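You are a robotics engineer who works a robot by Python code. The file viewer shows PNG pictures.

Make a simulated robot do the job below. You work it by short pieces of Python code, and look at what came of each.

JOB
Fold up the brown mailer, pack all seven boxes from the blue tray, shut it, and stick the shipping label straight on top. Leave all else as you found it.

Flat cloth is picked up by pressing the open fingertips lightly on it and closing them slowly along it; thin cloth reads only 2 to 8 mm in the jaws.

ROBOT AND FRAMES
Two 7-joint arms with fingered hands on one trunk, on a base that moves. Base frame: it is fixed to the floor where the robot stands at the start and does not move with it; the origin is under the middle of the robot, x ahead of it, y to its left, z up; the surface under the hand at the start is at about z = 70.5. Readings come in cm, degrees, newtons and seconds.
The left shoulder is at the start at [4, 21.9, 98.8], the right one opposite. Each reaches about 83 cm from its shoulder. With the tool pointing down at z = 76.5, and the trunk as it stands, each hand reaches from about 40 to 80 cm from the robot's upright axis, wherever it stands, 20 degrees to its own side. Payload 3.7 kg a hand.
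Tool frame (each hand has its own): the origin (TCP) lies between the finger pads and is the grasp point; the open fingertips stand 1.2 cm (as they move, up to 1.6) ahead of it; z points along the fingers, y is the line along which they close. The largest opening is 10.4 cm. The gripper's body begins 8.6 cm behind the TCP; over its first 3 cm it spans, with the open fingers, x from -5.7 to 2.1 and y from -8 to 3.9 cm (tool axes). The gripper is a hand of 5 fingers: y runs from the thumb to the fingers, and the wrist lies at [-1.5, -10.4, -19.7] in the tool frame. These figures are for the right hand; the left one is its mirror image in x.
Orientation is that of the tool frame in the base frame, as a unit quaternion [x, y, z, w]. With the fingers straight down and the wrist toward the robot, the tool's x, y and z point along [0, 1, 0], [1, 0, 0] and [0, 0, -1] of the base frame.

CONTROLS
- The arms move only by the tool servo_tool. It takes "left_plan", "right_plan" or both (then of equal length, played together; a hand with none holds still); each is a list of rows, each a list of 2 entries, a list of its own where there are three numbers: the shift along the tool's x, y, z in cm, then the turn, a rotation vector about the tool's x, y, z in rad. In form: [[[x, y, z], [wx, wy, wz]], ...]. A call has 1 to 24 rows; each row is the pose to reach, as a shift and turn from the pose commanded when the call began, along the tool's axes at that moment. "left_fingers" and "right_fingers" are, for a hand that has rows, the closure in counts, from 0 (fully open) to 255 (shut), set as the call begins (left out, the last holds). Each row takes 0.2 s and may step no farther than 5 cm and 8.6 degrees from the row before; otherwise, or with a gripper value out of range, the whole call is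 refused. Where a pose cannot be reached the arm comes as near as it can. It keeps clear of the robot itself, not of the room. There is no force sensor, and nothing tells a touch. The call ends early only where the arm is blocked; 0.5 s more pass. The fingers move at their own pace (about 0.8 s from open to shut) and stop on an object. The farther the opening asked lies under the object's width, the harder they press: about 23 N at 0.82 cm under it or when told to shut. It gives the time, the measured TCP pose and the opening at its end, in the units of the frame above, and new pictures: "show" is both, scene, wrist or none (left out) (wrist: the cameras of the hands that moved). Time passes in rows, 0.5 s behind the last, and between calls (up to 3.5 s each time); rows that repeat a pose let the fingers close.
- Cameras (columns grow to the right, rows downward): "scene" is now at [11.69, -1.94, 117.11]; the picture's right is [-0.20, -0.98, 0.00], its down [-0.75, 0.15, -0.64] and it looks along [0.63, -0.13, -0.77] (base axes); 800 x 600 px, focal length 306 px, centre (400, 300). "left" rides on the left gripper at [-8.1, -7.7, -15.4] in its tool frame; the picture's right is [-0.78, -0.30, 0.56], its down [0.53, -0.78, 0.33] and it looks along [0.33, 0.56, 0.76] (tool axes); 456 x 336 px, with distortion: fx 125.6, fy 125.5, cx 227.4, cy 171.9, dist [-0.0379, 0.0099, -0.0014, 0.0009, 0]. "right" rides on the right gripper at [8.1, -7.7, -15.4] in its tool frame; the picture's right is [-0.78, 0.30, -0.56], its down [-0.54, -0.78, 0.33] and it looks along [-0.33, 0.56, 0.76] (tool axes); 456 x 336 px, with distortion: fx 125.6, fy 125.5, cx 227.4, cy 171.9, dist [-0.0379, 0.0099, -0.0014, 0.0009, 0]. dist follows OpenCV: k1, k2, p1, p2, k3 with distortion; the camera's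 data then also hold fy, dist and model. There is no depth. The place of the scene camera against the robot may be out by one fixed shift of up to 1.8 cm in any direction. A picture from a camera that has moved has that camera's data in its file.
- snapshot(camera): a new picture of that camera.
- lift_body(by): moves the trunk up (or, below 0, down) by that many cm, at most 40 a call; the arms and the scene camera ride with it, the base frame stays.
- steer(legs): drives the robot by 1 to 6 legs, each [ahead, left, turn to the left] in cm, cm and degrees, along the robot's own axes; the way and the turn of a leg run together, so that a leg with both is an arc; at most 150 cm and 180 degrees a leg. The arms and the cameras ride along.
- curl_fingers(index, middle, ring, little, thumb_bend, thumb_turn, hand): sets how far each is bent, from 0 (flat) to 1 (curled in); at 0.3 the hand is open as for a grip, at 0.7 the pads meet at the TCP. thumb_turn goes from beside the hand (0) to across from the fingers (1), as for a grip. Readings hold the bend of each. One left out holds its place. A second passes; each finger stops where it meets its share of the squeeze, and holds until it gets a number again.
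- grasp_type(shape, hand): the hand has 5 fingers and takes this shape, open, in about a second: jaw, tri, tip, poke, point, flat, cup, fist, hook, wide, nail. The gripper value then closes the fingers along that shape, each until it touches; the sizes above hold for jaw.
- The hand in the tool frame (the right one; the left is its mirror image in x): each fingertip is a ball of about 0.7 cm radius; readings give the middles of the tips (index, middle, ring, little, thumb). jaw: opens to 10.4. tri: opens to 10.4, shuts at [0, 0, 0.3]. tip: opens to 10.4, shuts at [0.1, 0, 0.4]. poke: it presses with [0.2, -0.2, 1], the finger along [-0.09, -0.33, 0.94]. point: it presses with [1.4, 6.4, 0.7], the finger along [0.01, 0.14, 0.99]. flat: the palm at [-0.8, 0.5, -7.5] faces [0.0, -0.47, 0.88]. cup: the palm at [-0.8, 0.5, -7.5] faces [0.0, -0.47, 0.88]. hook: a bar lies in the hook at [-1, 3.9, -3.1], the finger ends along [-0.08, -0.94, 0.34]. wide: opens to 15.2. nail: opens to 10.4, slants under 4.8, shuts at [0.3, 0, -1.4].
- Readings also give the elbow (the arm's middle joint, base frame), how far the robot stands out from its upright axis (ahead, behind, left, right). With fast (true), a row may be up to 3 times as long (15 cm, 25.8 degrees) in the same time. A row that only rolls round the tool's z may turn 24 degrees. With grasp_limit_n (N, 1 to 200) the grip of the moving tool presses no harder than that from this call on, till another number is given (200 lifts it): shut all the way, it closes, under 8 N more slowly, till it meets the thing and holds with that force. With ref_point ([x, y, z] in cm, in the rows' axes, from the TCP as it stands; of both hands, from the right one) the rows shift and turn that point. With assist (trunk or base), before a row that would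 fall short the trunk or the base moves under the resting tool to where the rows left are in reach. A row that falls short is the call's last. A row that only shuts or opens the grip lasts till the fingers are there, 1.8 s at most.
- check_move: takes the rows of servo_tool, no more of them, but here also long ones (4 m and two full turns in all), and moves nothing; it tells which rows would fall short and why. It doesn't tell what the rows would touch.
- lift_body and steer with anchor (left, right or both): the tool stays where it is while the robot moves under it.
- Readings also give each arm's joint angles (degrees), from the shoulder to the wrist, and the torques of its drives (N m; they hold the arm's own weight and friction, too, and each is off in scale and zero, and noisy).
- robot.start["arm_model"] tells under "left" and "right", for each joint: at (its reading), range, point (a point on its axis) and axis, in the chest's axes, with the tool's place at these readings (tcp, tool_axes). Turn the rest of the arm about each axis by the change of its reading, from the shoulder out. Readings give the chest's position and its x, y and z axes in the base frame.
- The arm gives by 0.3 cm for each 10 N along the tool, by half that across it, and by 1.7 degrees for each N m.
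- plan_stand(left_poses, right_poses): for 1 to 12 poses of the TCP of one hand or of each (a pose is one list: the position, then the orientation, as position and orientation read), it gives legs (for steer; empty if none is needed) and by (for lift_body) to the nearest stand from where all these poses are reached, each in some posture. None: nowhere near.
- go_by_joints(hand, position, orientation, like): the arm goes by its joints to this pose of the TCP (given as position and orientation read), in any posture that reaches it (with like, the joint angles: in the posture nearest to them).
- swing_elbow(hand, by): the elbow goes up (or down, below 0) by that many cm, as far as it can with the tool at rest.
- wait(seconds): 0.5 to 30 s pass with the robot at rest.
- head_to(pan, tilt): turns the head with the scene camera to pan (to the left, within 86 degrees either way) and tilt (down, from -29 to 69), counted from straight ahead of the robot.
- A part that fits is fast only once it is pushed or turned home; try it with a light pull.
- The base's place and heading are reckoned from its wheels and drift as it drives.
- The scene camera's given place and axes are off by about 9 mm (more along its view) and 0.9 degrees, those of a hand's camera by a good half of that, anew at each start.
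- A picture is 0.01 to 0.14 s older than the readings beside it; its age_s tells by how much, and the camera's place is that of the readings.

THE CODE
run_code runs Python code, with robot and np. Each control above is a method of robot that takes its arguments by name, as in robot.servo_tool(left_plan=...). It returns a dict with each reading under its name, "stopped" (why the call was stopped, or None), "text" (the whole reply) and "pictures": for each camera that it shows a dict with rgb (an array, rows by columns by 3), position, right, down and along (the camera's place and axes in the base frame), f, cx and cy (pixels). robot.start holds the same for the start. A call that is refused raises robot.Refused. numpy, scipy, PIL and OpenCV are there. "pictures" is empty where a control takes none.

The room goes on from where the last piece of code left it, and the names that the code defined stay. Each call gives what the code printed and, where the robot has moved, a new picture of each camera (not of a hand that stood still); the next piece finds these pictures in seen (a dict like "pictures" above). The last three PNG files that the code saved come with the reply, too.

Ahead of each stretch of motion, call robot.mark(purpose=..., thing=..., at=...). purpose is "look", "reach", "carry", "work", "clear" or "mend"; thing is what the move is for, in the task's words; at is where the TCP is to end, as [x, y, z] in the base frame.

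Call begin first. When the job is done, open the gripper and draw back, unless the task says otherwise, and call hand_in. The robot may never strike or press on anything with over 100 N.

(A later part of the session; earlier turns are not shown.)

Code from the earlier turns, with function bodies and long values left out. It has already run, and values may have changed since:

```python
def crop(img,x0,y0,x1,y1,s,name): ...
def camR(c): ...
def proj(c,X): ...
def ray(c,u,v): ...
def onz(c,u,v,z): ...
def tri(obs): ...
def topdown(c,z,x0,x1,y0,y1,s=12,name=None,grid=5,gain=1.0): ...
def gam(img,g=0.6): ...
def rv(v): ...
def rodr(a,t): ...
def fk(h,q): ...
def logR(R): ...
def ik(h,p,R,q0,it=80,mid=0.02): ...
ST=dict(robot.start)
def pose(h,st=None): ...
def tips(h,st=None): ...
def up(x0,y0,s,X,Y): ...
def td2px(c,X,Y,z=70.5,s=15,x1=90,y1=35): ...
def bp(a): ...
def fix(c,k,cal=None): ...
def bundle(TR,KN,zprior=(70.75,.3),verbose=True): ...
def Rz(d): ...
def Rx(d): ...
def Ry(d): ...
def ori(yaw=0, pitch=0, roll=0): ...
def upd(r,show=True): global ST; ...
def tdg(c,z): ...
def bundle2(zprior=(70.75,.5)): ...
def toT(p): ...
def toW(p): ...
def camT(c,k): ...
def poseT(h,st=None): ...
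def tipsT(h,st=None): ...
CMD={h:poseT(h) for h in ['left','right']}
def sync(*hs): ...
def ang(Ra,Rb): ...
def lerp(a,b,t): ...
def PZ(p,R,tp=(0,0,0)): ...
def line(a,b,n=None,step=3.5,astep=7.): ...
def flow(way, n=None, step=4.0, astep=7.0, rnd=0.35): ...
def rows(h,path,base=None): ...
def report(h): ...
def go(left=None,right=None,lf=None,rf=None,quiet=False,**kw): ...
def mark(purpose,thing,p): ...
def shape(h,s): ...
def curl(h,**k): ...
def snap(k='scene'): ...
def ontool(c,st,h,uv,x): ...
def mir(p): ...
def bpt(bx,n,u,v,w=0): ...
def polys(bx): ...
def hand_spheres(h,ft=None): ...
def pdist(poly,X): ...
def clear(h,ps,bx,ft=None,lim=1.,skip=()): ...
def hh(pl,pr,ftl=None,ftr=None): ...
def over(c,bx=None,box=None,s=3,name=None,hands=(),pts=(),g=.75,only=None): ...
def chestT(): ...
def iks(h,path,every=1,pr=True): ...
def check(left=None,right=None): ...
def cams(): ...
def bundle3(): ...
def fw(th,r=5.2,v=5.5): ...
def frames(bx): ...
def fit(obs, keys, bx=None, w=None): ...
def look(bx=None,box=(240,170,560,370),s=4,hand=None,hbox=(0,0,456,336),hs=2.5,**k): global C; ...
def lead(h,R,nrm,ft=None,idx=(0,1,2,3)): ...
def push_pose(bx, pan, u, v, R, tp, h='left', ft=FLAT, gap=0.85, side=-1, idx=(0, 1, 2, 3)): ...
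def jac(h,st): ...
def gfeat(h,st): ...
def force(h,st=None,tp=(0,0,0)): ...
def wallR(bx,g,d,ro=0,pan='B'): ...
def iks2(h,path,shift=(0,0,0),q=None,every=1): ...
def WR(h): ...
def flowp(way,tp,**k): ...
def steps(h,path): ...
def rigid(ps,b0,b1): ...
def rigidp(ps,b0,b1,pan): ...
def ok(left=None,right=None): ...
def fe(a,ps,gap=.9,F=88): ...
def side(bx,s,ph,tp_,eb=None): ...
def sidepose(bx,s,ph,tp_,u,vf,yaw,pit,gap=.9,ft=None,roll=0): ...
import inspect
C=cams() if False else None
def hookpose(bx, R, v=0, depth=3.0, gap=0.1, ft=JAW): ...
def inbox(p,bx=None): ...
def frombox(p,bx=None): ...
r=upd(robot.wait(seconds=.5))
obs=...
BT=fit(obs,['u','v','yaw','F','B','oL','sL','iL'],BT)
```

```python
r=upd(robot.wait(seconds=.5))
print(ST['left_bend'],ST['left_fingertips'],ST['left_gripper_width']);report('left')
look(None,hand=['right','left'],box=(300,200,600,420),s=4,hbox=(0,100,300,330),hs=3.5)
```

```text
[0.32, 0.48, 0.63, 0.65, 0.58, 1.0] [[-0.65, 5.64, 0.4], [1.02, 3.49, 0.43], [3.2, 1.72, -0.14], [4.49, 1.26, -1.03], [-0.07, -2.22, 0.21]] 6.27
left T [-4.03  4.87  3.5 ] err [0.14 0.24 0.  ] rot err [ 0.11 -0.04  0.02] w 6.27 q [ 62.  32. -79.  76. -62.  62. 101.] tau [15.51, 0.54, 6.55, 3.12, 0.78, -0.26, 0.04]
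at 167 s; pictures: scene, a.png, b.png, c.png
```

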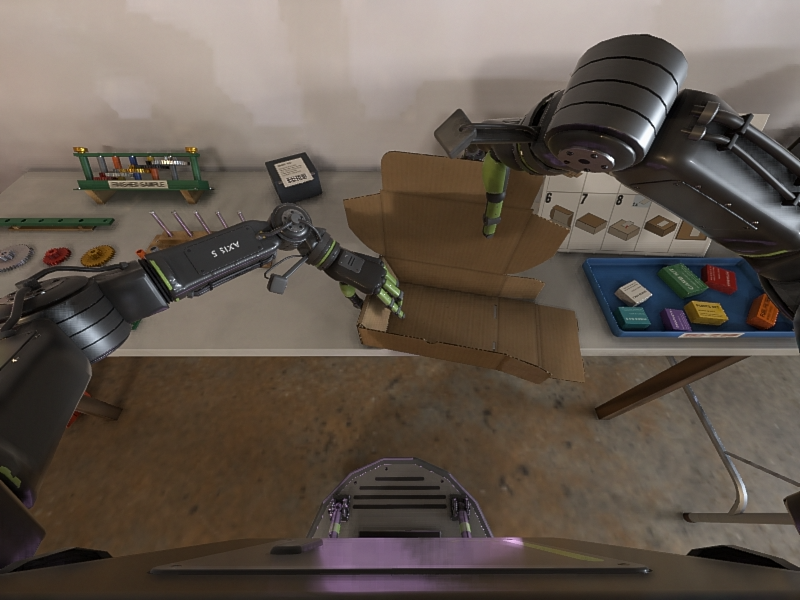

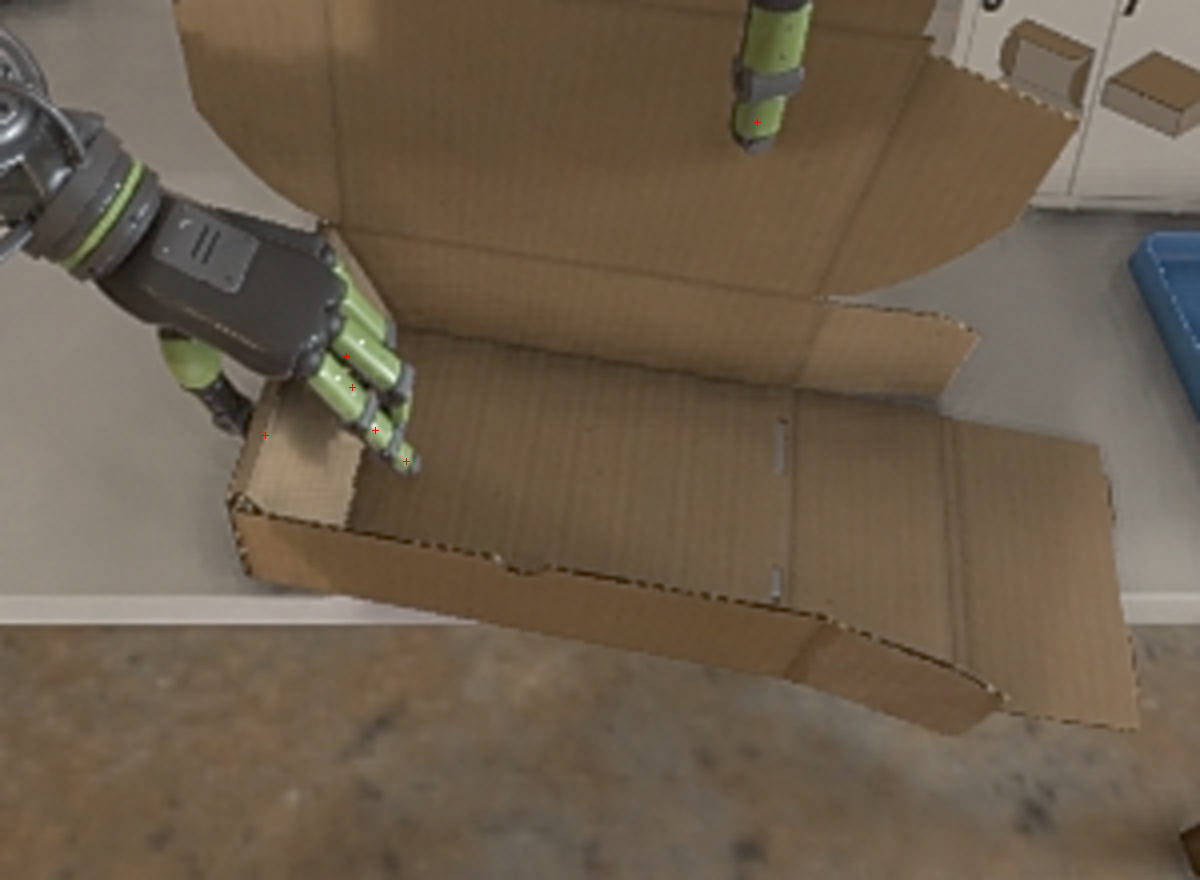

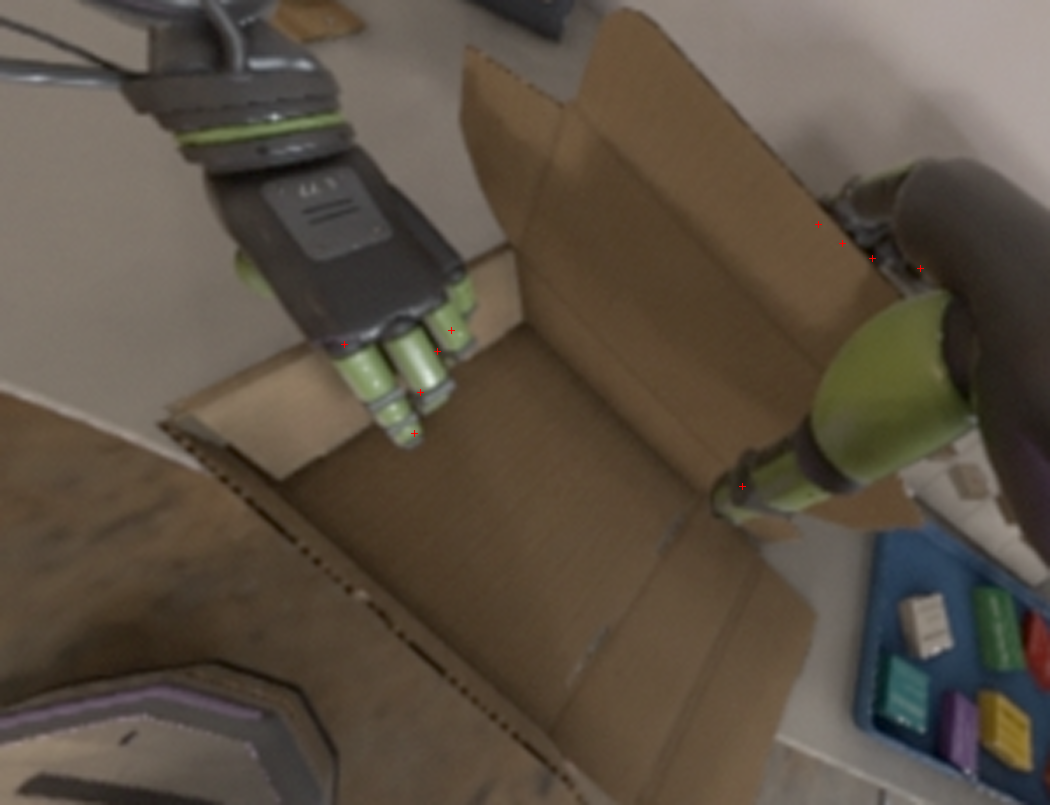

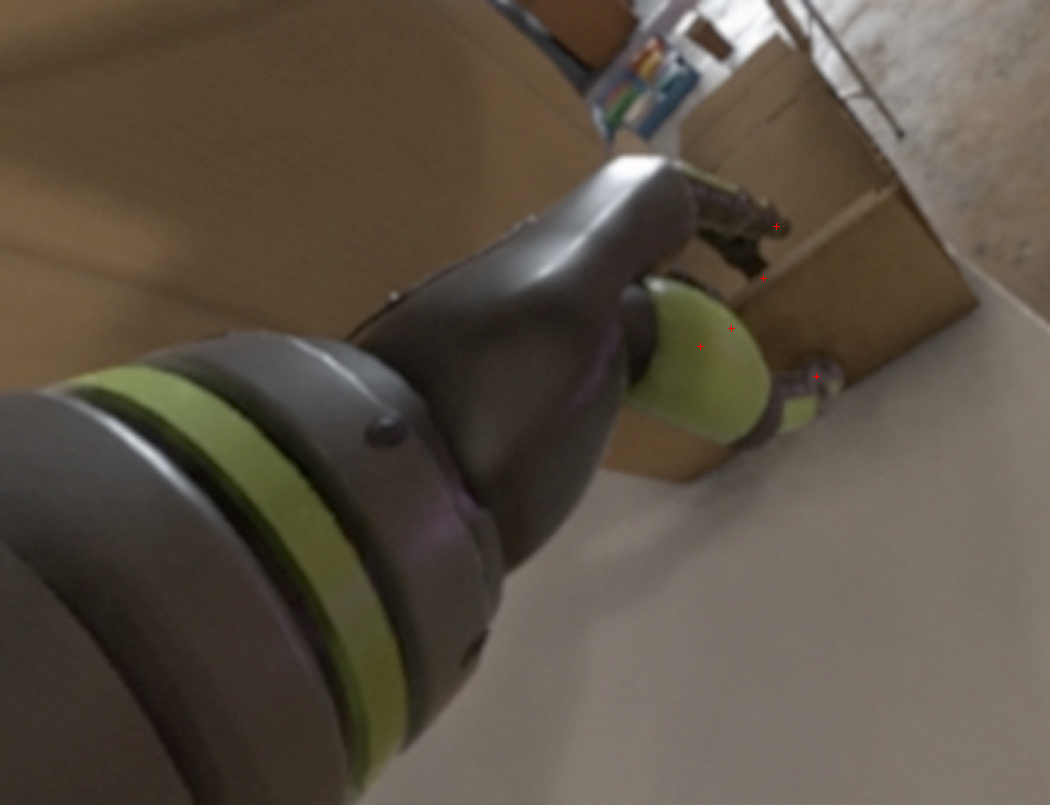

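```python
curl('left',index=.8,middle=.8)
r=upd(robot.wait(seconds=.5))
print(ST['left_bend'],ST['left_fingertips'],ST['left_gripper_width']);report('left')
look(None,hand=['right','left'],box=(300,200,600,420),s=4,hbox=(0,100,300,330),hs=3.5)
```

```text
left [0.62, 0.72, 0.71, 0.71, 0.57, 1.0] [[-0.78, 1.43, 0.6], [1.12, 0.91, -0.36], [3.09, 0.7, -0.46], [4.36, 0.63, -1.19], [-0.17, -2.33, 0.33]]
[0.69, 0.73, 0.73, 0.71, 0.55, 1.0] [[-0.54, 0.78, 0.37], [1.19, 0.64, -0.48], [2.99, 0.38, -0.69], [4.21, 0.55, -1.25], [-0.07, -2.6, 0.32]] 1.94
left T [-4.06  4.79  3.56] err [0.1  0.16 0.06] rot err [ 0.11 -0.04  0.02] w 1.94 q [ 62.  32. -79.  76. -62.  62. 102.] tau [16.18, 2.07, 6.26, 2.47, 0.27, -0.25, -0.03]
at 172 s; pictures: scene, left, a.png, b.png, c.png
```

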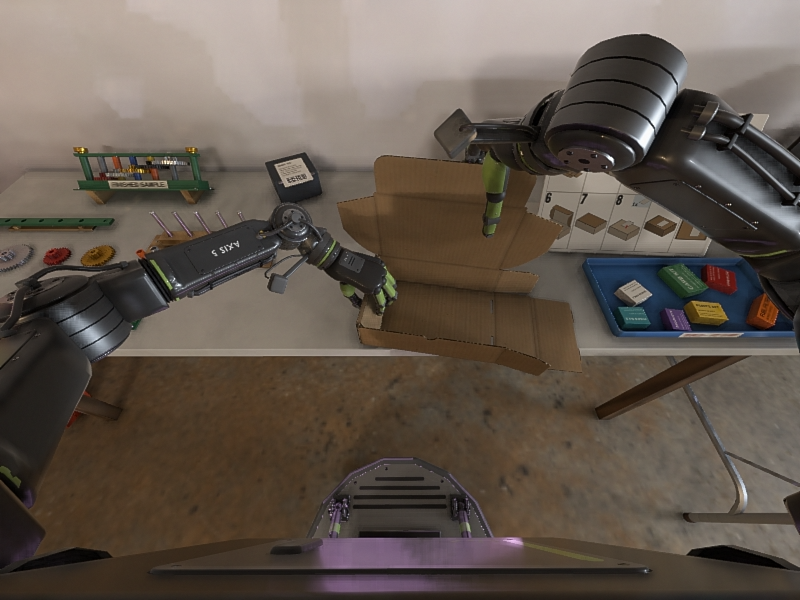

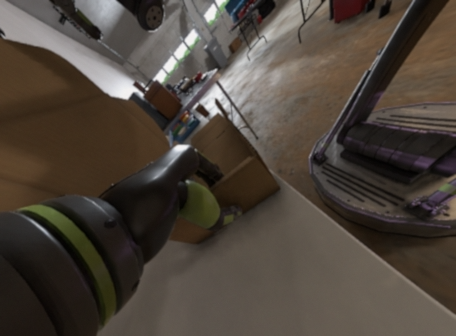

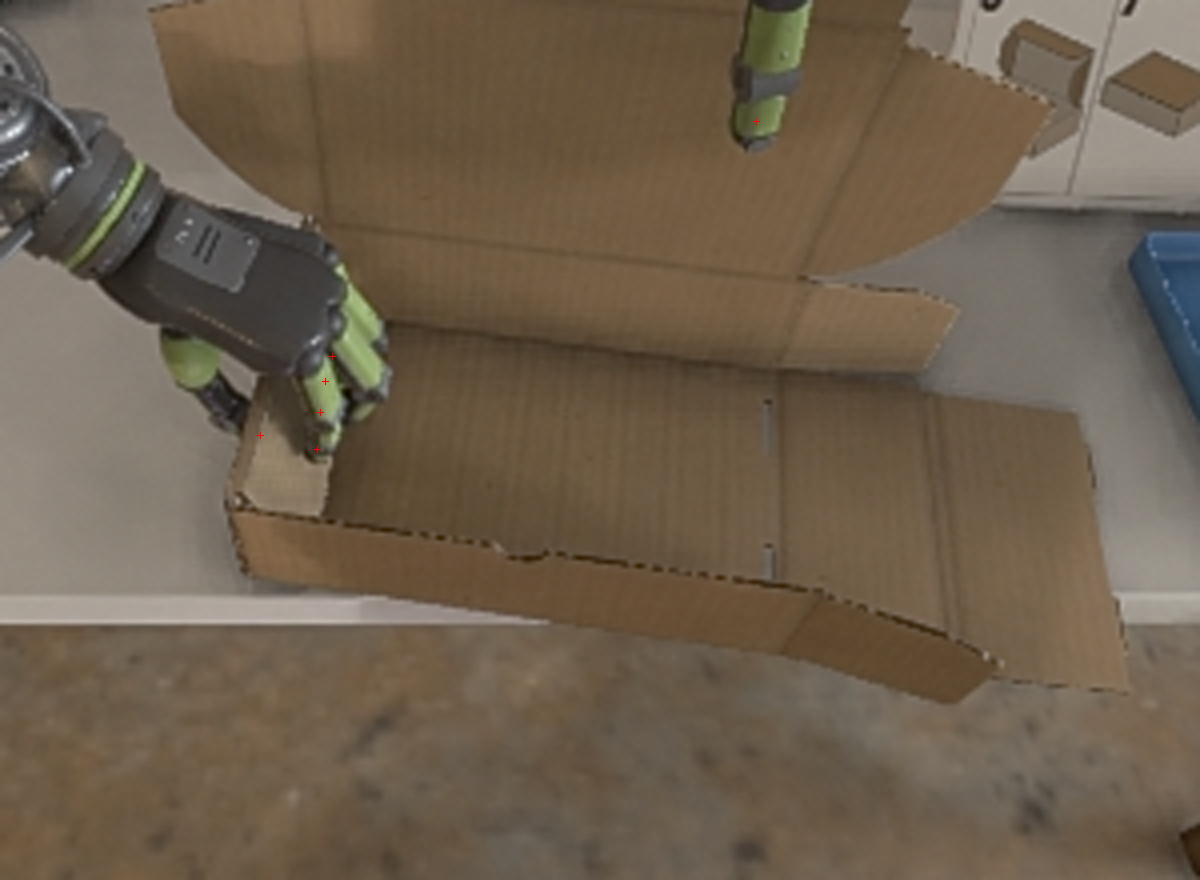

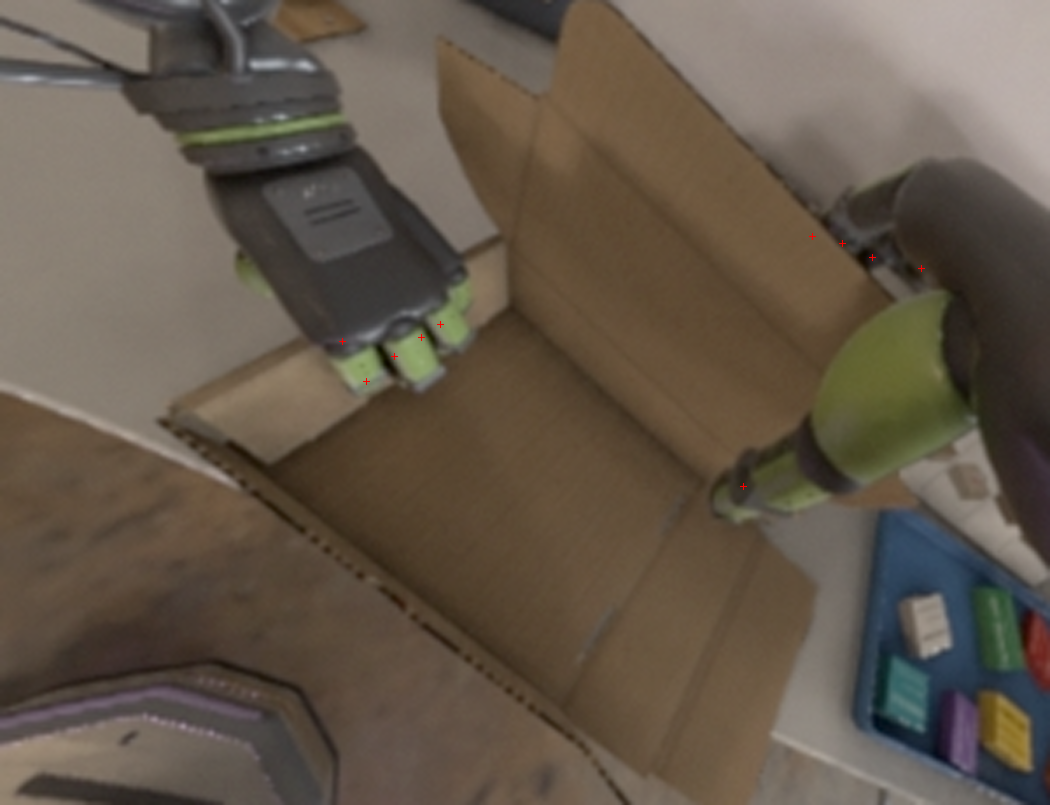

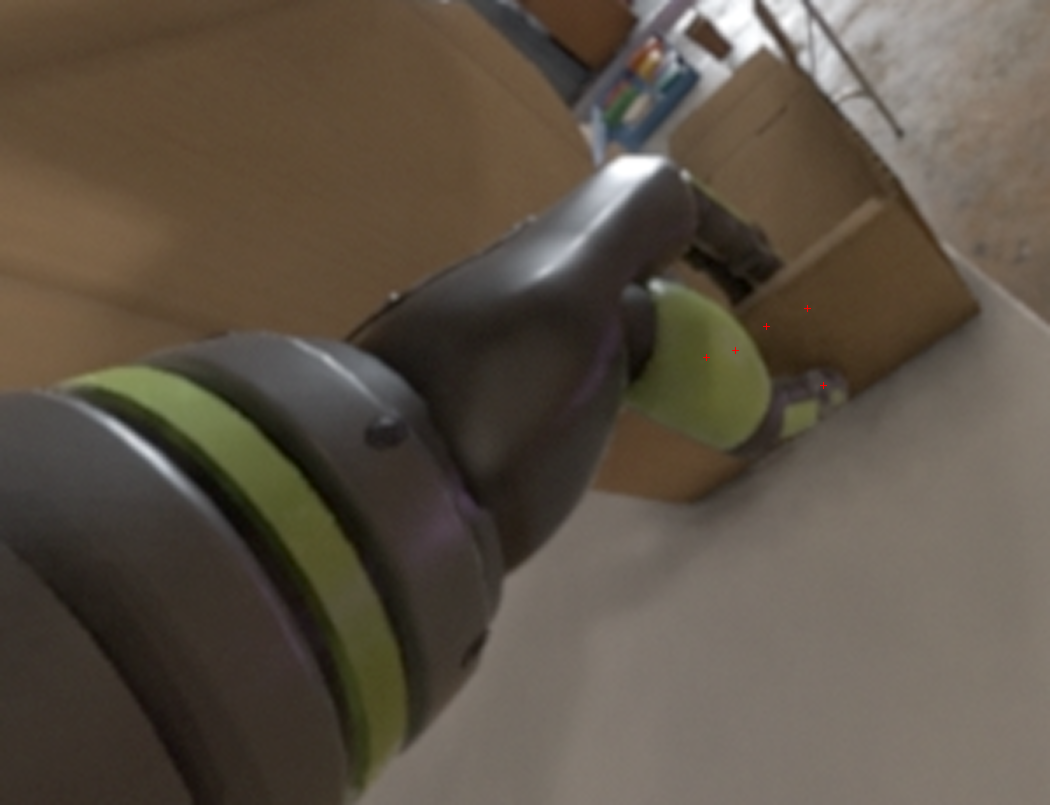

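```python
obs=[(C['scene'],(300,200,4),[('base',-8.6,13.0,247,577),('oL',-8.65,21.05,229,497),('F',-16.35,12.9,234,508),('F',-16.35,-12.9,822,594),('base',-8.6,-12.9,782,657),('base',8.6,-12.9,778,367),('B',16.4,-12.5,806,278),('iR',8,-29.25,1077,412),('iR',-8,-29.25,1129,690),('wR',30.2,-18.9,1055,104),('wL',30.2,18.9,150,10),('lid',33.2,-12.1,907,30),('iL',-8,29.25,324,518)]),
(C['right'],(0,100,3.5),[('iL',-8,29.25,268,465),('iL',8,29.25,510,308),('oL',-8.65,21.05,168,408),('F',-16.35,12.9,160,422),('wL',30.2,18.9,441,37),('iR',8,-29.25,770,742)][:-1]),
(C['left'],(0,100,3.5),[('base',-8.65,13.3,980,311),('oL',-8.65,21.05,903,198),('base',8.7,13.3,693,503)])]
BT=fit(obs,['u','v','yaw','F','B','lid','oL','sL','iL','z','rol'],{**BT,'yaw':-7,'sL':80,'iL':80})
print(inbox(tipsT('left')),inbox(bpt(BT,'iL',0,29.25)),inbox(bpt(BT,'iL',0,21.7)))
over(C['scene'],BT,(300,200,600,420),4,'a.png',hands=['left']);over(C['right'],BT,(20,150,200,280),6,'b.png',hands=['left']);over(C['left'],BT,(150,100,300,260),6,'c.png',hands=['left']);
```

```text
{'u': -3.89, 'v': -6.93, 'yaw': -9.18, 'F': 85.7, 'B': 90.83, 'lid': 5.31, 'oL': 88.47, 'sL': 10.2, 'iL': 143.75, 'z': 0.18, 'rol': -0.55} rms 1.70 max 10.2
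[[-2.66 10.72  3.3 ]
 [-0.91 10.87  4.1 ]
 [ 0.91 10.99  4.24]
 [ 2.12 10.83  4.83]
 [-1.87 13.97  2.62]] [0.   9.82 1.8 ] [ 0.   13.31  8.49]
at 172 s; pictures: a.png, b.png, c.png
```

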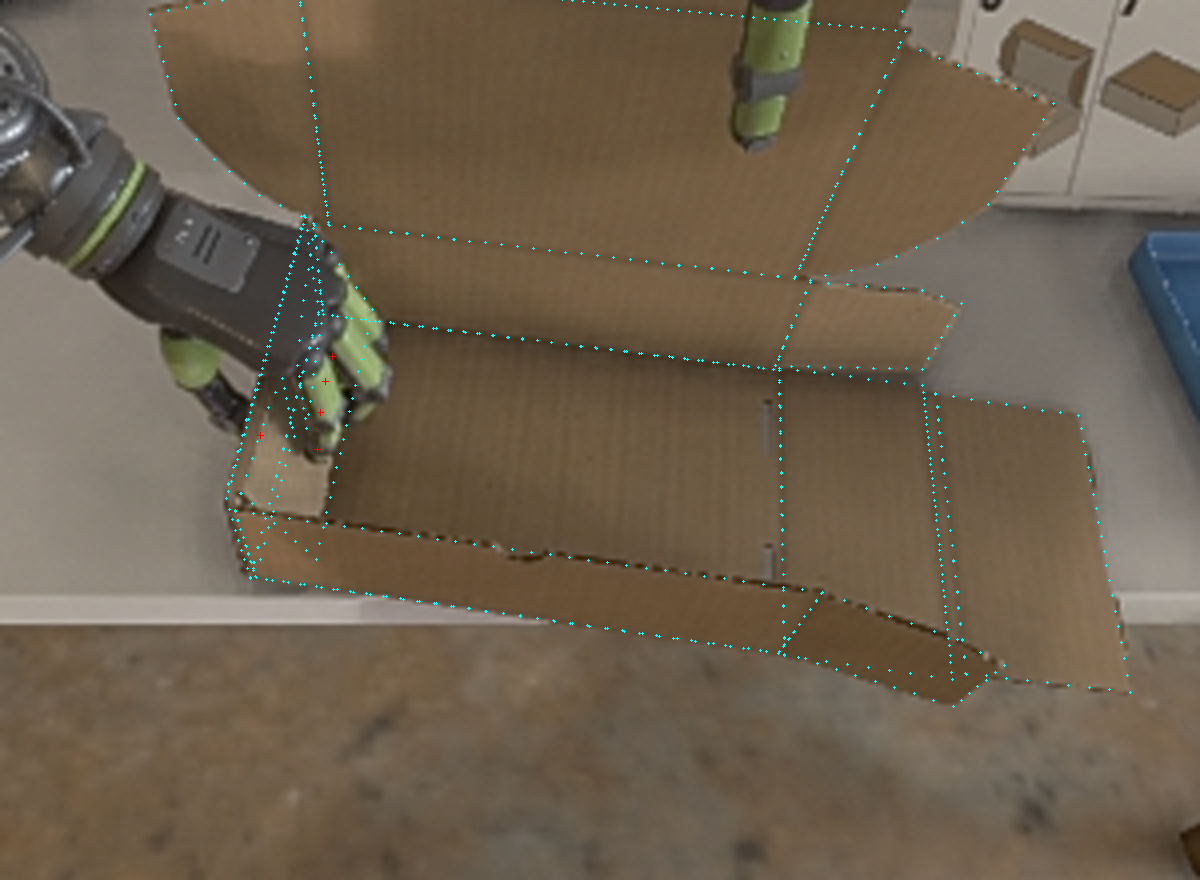

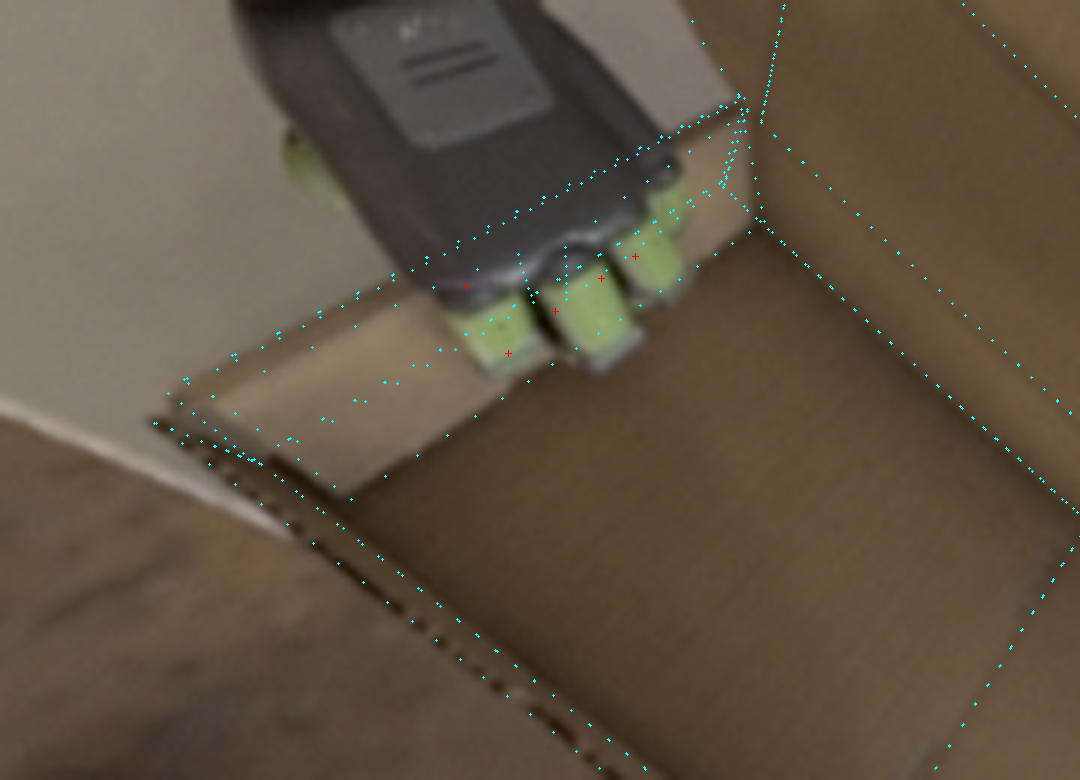

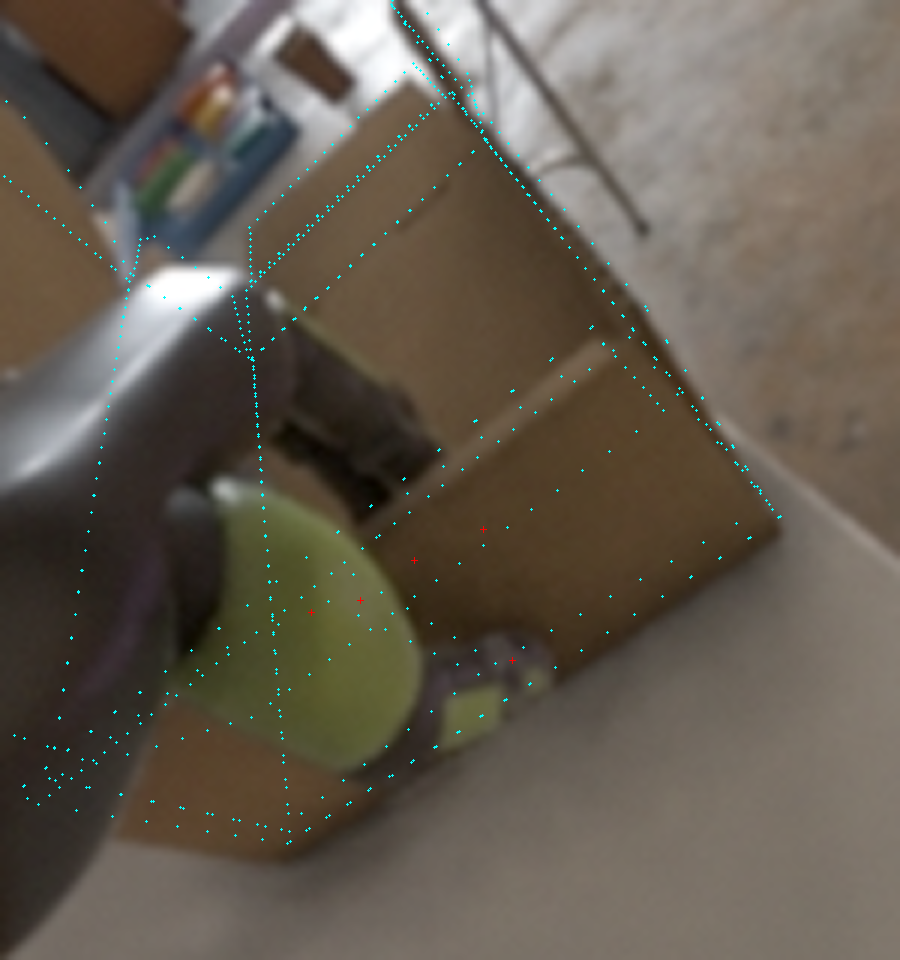

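```python
r=curl('left',index=.85,middle=.85,ring=.85,little=.8,thumb_bend=.78)
print(r['text'][-400:])
r=upd(robot.wait(seconds=.5))
print(ST['left_bend'],ST['left_fingertips'],ST['left_gripper_width']);report('left');print([k for k in r])
look(None,hand=['right','left'],box=(300,200,600,420),s=4,hbox=(0,100,300,330),hs=3.5)
```

```text
left [0.71, 0.73, 0.74, 0.76, 0.7, 0.99] [[-0.67, 0.52, 0.31], [0.74, 0.45, -0.66], [2.69, -0.01, -1.02], [3.72, -0.36, -1.94], [-0.18, -2.89, 0.58]]
3, -95.1, 63.1]
right_joint torques: [12.17, 1.18, 5.76, 0.44, -0.6, 0.24, -0.19]
right_elbow: [29.67, -58.09, 104.73]
trunk travel left (down, up): [-33.4, 13.7]
robot x, y, heading: [-4.54, -21.63, 8.1]
stands out: [56.3, 38.2, 44.3, 48.3]
chest position: [-4.38, -21.58, 109.62]
chest axes: [[0.9906, 0.1367, -0.0014], [-0.1367, 0.9906, 0.0004], [0.0014, -0.0002, 1.0]]
head pan, tilt: [0.1, 55.0]
[0.71, 0.74, 0.74, 0.76, 0.7, 0.99] [[-0.81, 0.43, 0.2], [0.77, 0.45, -0.59], [2.69, -0.01, -1.02], [3.78, -0.26, -1.99], [-0.18, -2.89, 0.58]] 2.0
left T [-4.04  4.75  3.79] err [0.13 0.12 0.29] rot err [ 0.53 -0.27 -0.19] w 2.0 q [ 63.  32. -79.  77. -63.  62. 102.] tau [13.81, 1.91, 4.68, 1.8, -0.22, -0.28, -0.06]
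['stopped', 'text', 'time', 'left_position', 'left_orientation', 'left_gripper_width', 'left_shape', 'left_bend', 'left_fingertips', 'left_joint angles', 'left_joint torques', 'left_elbow', 'right_position', 'right_orientation', 'right_gripper_width', 'right_shape', 'right_bend', 'right_fingertips', 'right_joint angles', 'right_joint torques', 'right_elbow', 'trunk travel left (down, up)', 'robot x, y, heading', 'stands out', 'chest position', 'chest axes', 'head pan, tilt', 'pictures']
at 177 s; pictures: scene, a.png, b.png, c.png
```

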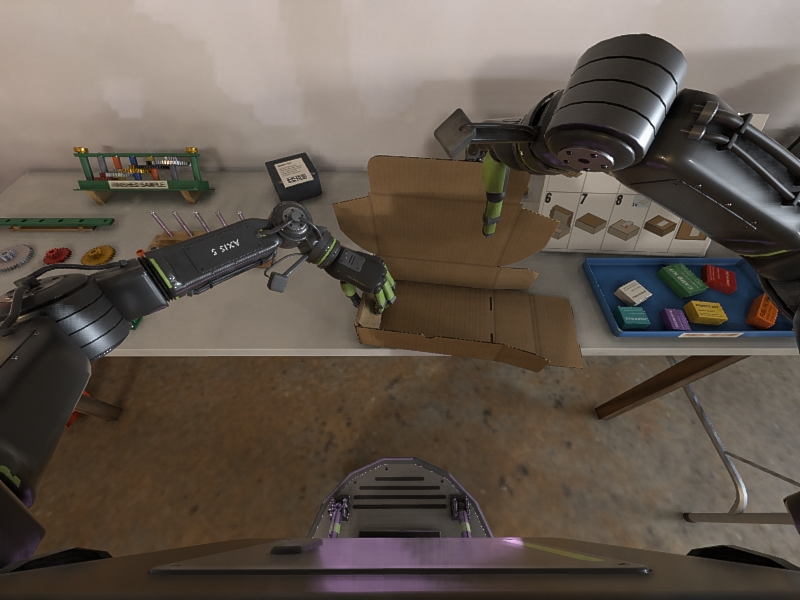

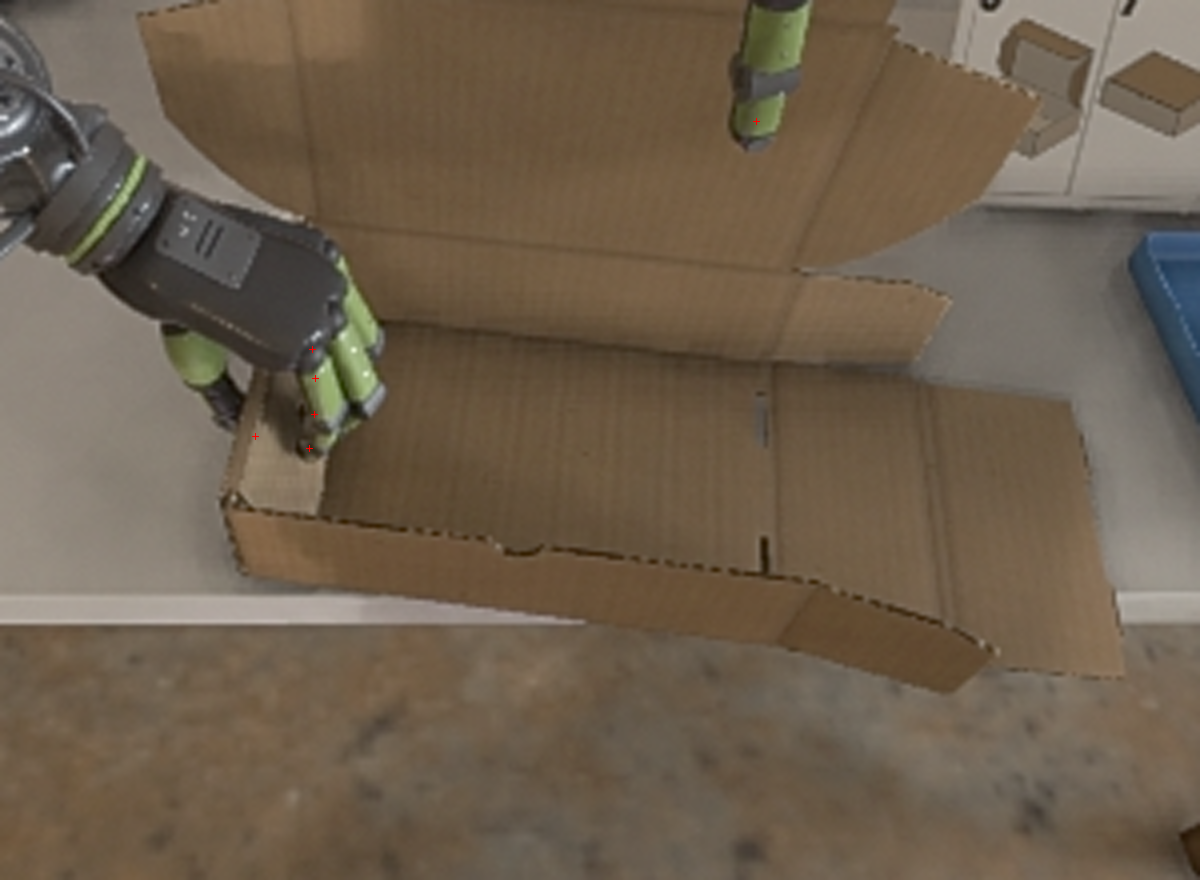

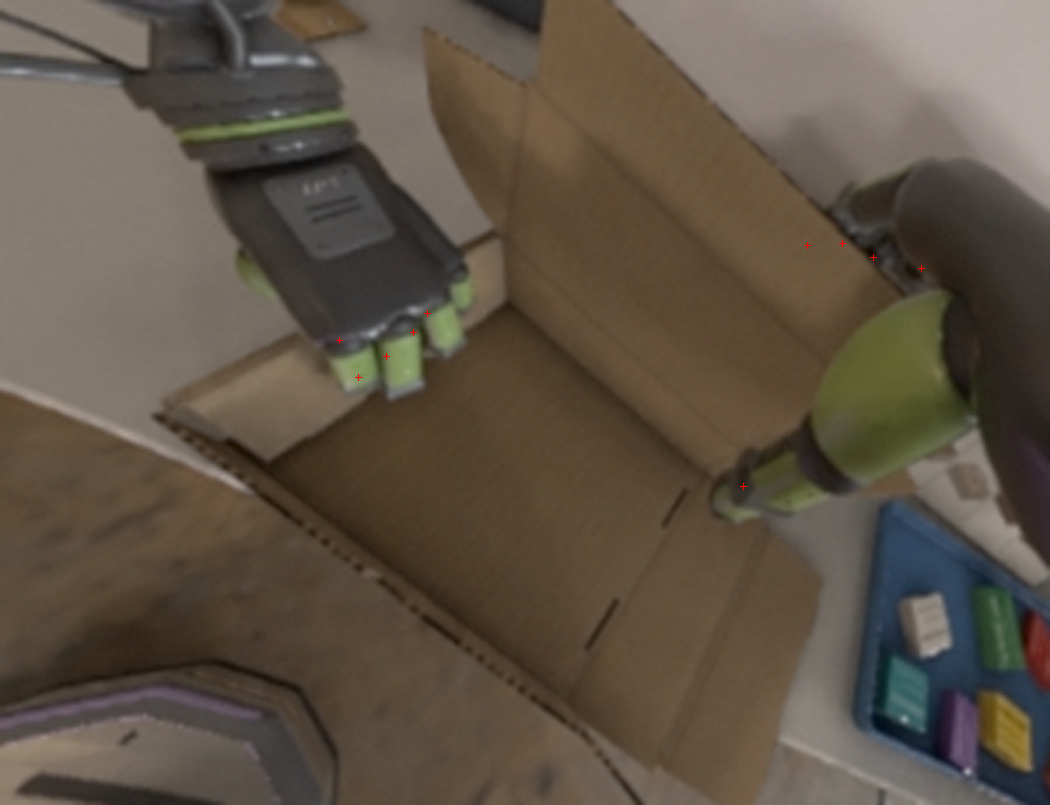

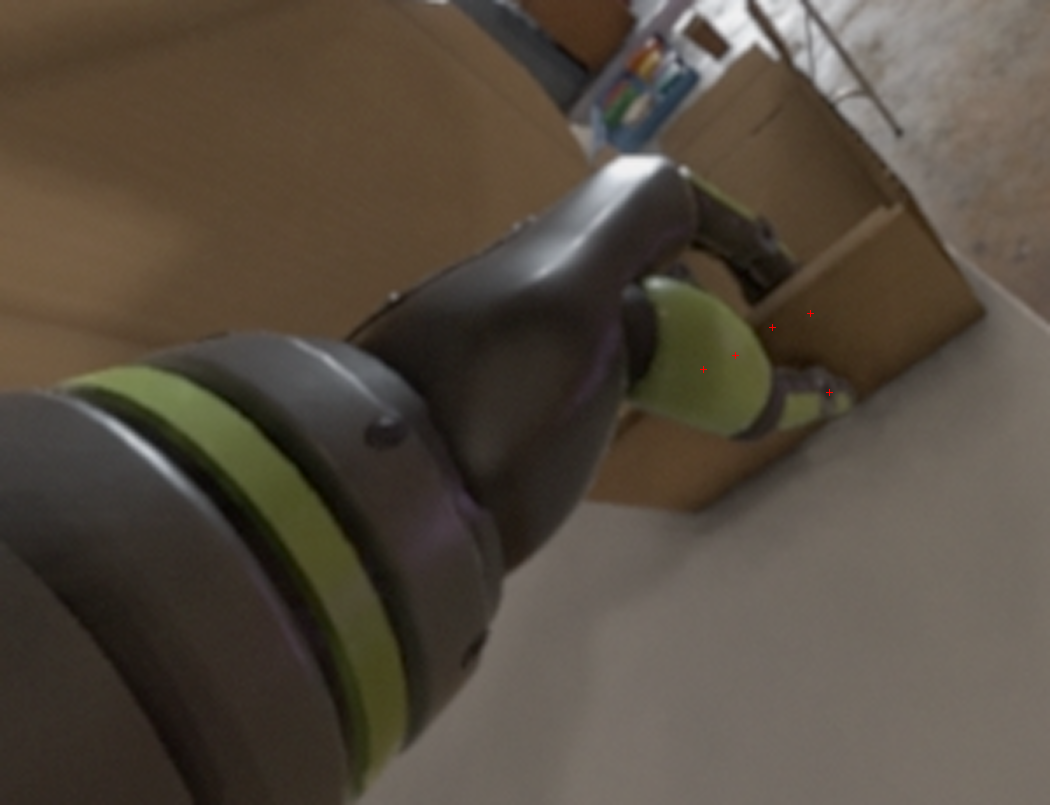

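```python
def avg(k,n=6):
    cs=[snap(k) for _ in range(n)];return {**cs[-1],'rgb':np.mean([c['rgb'].astype(float) for c in cs],0).astype(np.uint8)}
C={k:avg(k) for k in('scene','right','left')}
over(C['right'],None,(35,155,165,255),9,'a.png',g=.55)
over(C['scene'],None,(345,245,425,350),10,'b.png',g=.6)
over(C['left'],None,(160,100,300,255),7,'c.png',g=.55);
```

```text
at 182 s; pictures: a.png, b.png, c.png
```

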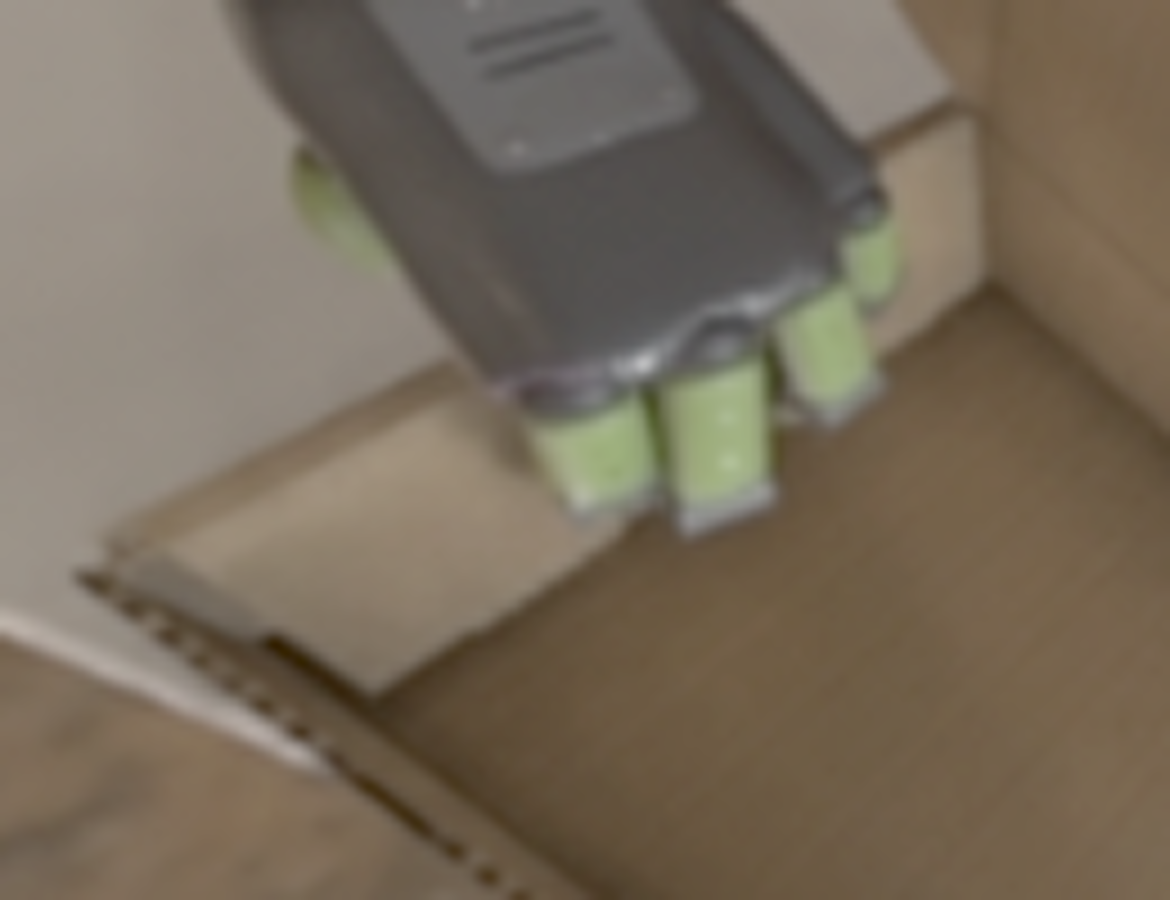

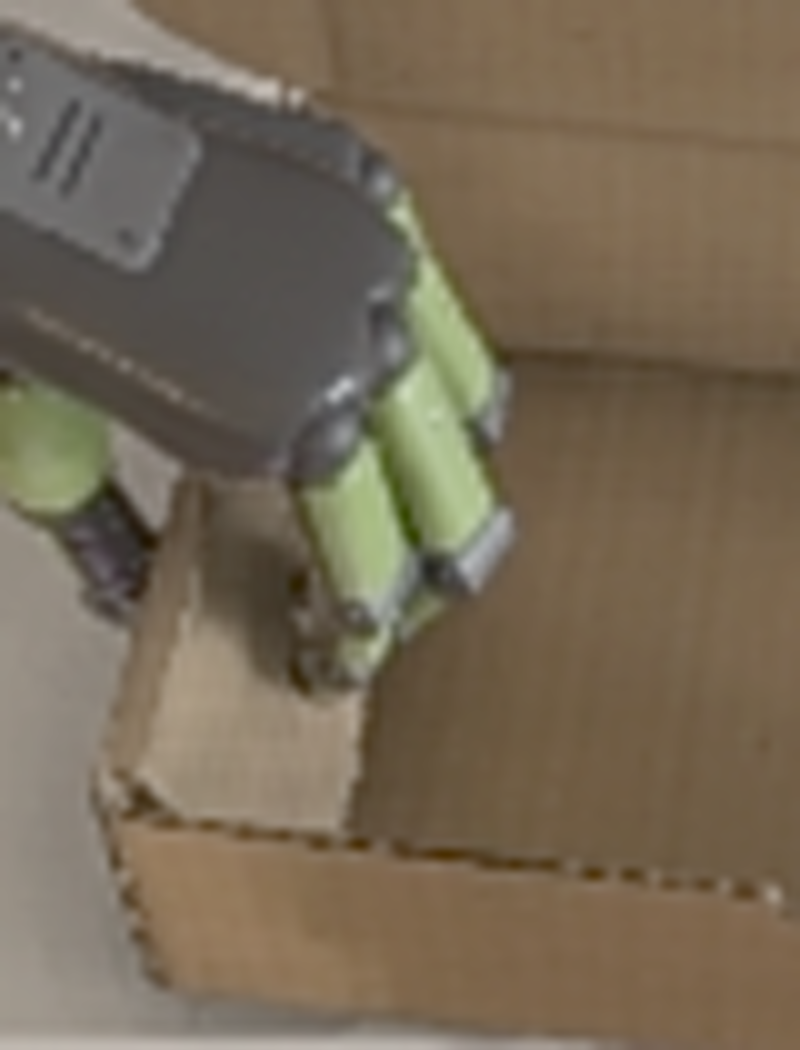

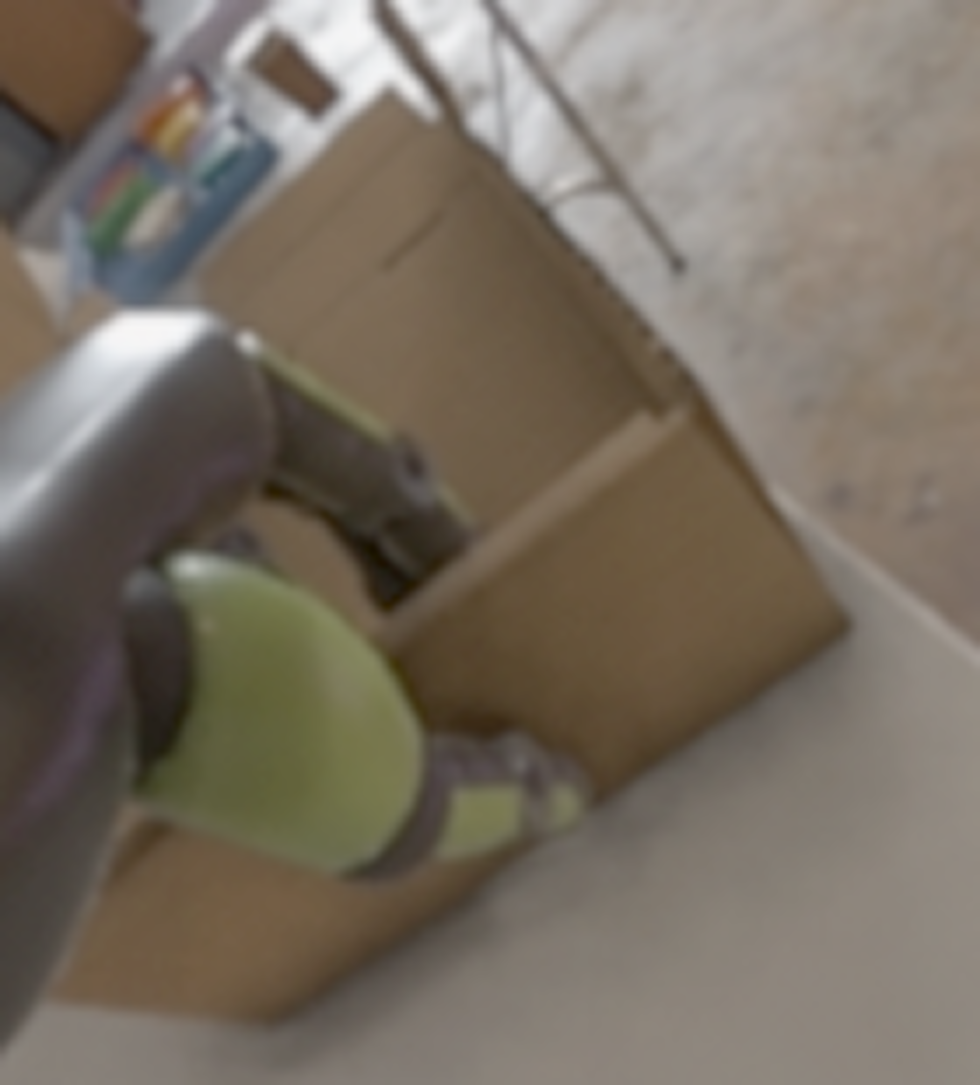

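```python
obs=[(C['scene'],(300,200,4),[('F',-16.35,-12.9,820,582),('base',-8.6,-12.9,778,645),('base',8.6,-12.9,773,361),('B',16.4,-12.5,797,269),('iR',8,-29.25,1070,401),('iR',-8,-29.25,1124,678),('wR',30.2,-18.9,1040,97),('wL',30.2,18.9,137,15)]),
(C['scene'],(345,245,10),[('base',-8.65,13.2,160,985),('oL',-8.65,21.05,100,775),('iL',-8.25,21.7,142,775),('F',-16.35,12.9,118,822)]),
(C['right'],(35,155,9),[('iL',-8,29.25,374,697),('iL',8,29.25,985,283),('iL',8.25,21.7,970,112),('F',-16.35,12.9,78,577),('oL',-8.65,21.05,103,535),('iL',-8.25,21.7,150,553)]),
(C['left'],(160,100,7),[('base',-8.65,13.3,851,625),('base',8.7,13.3,275,1025),('oL',-8.65,21.05,690,402),('iL',-8.25,21.7,645,412)])]
BT=fit(obs,['u','v','yaw','F','B','lid','oL','sL','iL','z','rol','oR'],{**BT,'sL':90,'iL':75})
print(inbox(tipsT('left')),inbox(bpt(BT,'iL',0,29.25)),inbox(bpt(BT,'iL',0,21.7)))
over(C['right'],BT,(35,155,165,255),9,'a.png',g=.55,hands=['left'])
over(C['scene'],BT,(345,245,425,350),10,'b.png',g=.6,hands=['left'])
over(C['left'],BT,(160,100,300,255),7,'c.png',g=.55,hands=['left']);
for z in(0,.3,.6):
    print(z,[inbox(onz(C['right'],up(35,155,9,X,Y),z)).round(2) for X,Y in[(374,697),(985,283),(485,632),(620,535)]],[inbox(onz(C['scene'],up(345,245,10,X,Y),z)).round(2) for X,Y in[(362,700),(347,828)]])
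```

```text
{'u': -3.74, 'v': -6.58, 'yaw': -8.42, 'F': 85.97, 'B': 90.01, 'lid': 7.63, 'oL': 88.55, 'sL': 111.39, 'iL': 49.93, 'z': 0.38, 'rol': -0.68, 'oR': 0.29} rms 0.71 max 2.4
[[-2.81 10.76  3.43]
 [-1.23 10.72  4.21]
 [ 0.74 11.04  4.54]
 [ 1.87 11.35  5.44]
 [-1.82 13.84  2.39]] [-0.   10.19  0.54] [ 0.   12.79  7.63]
Traceback (most recent call last):
  File "code90", line 11, in <module>
    print(z,[inbox(onz(C['right'],up(35,155,9,X,Y),z)).round(2) for X,Y in[(374,697),(985,283),(485,632),(620,535)]],[inbox(onz(C['scene'],up(345,245,10,X,Y),z)).round(2) for X,Y in[(362,700),(347,828)]])
                   ~~~^^^^^^^^^^^^^^^^^^^^^^^^^^^^^^^
TypeError: onz() missing 1 required positional argument: 'z'
at 182 s; pictures: a.png, b.png, c.png
```

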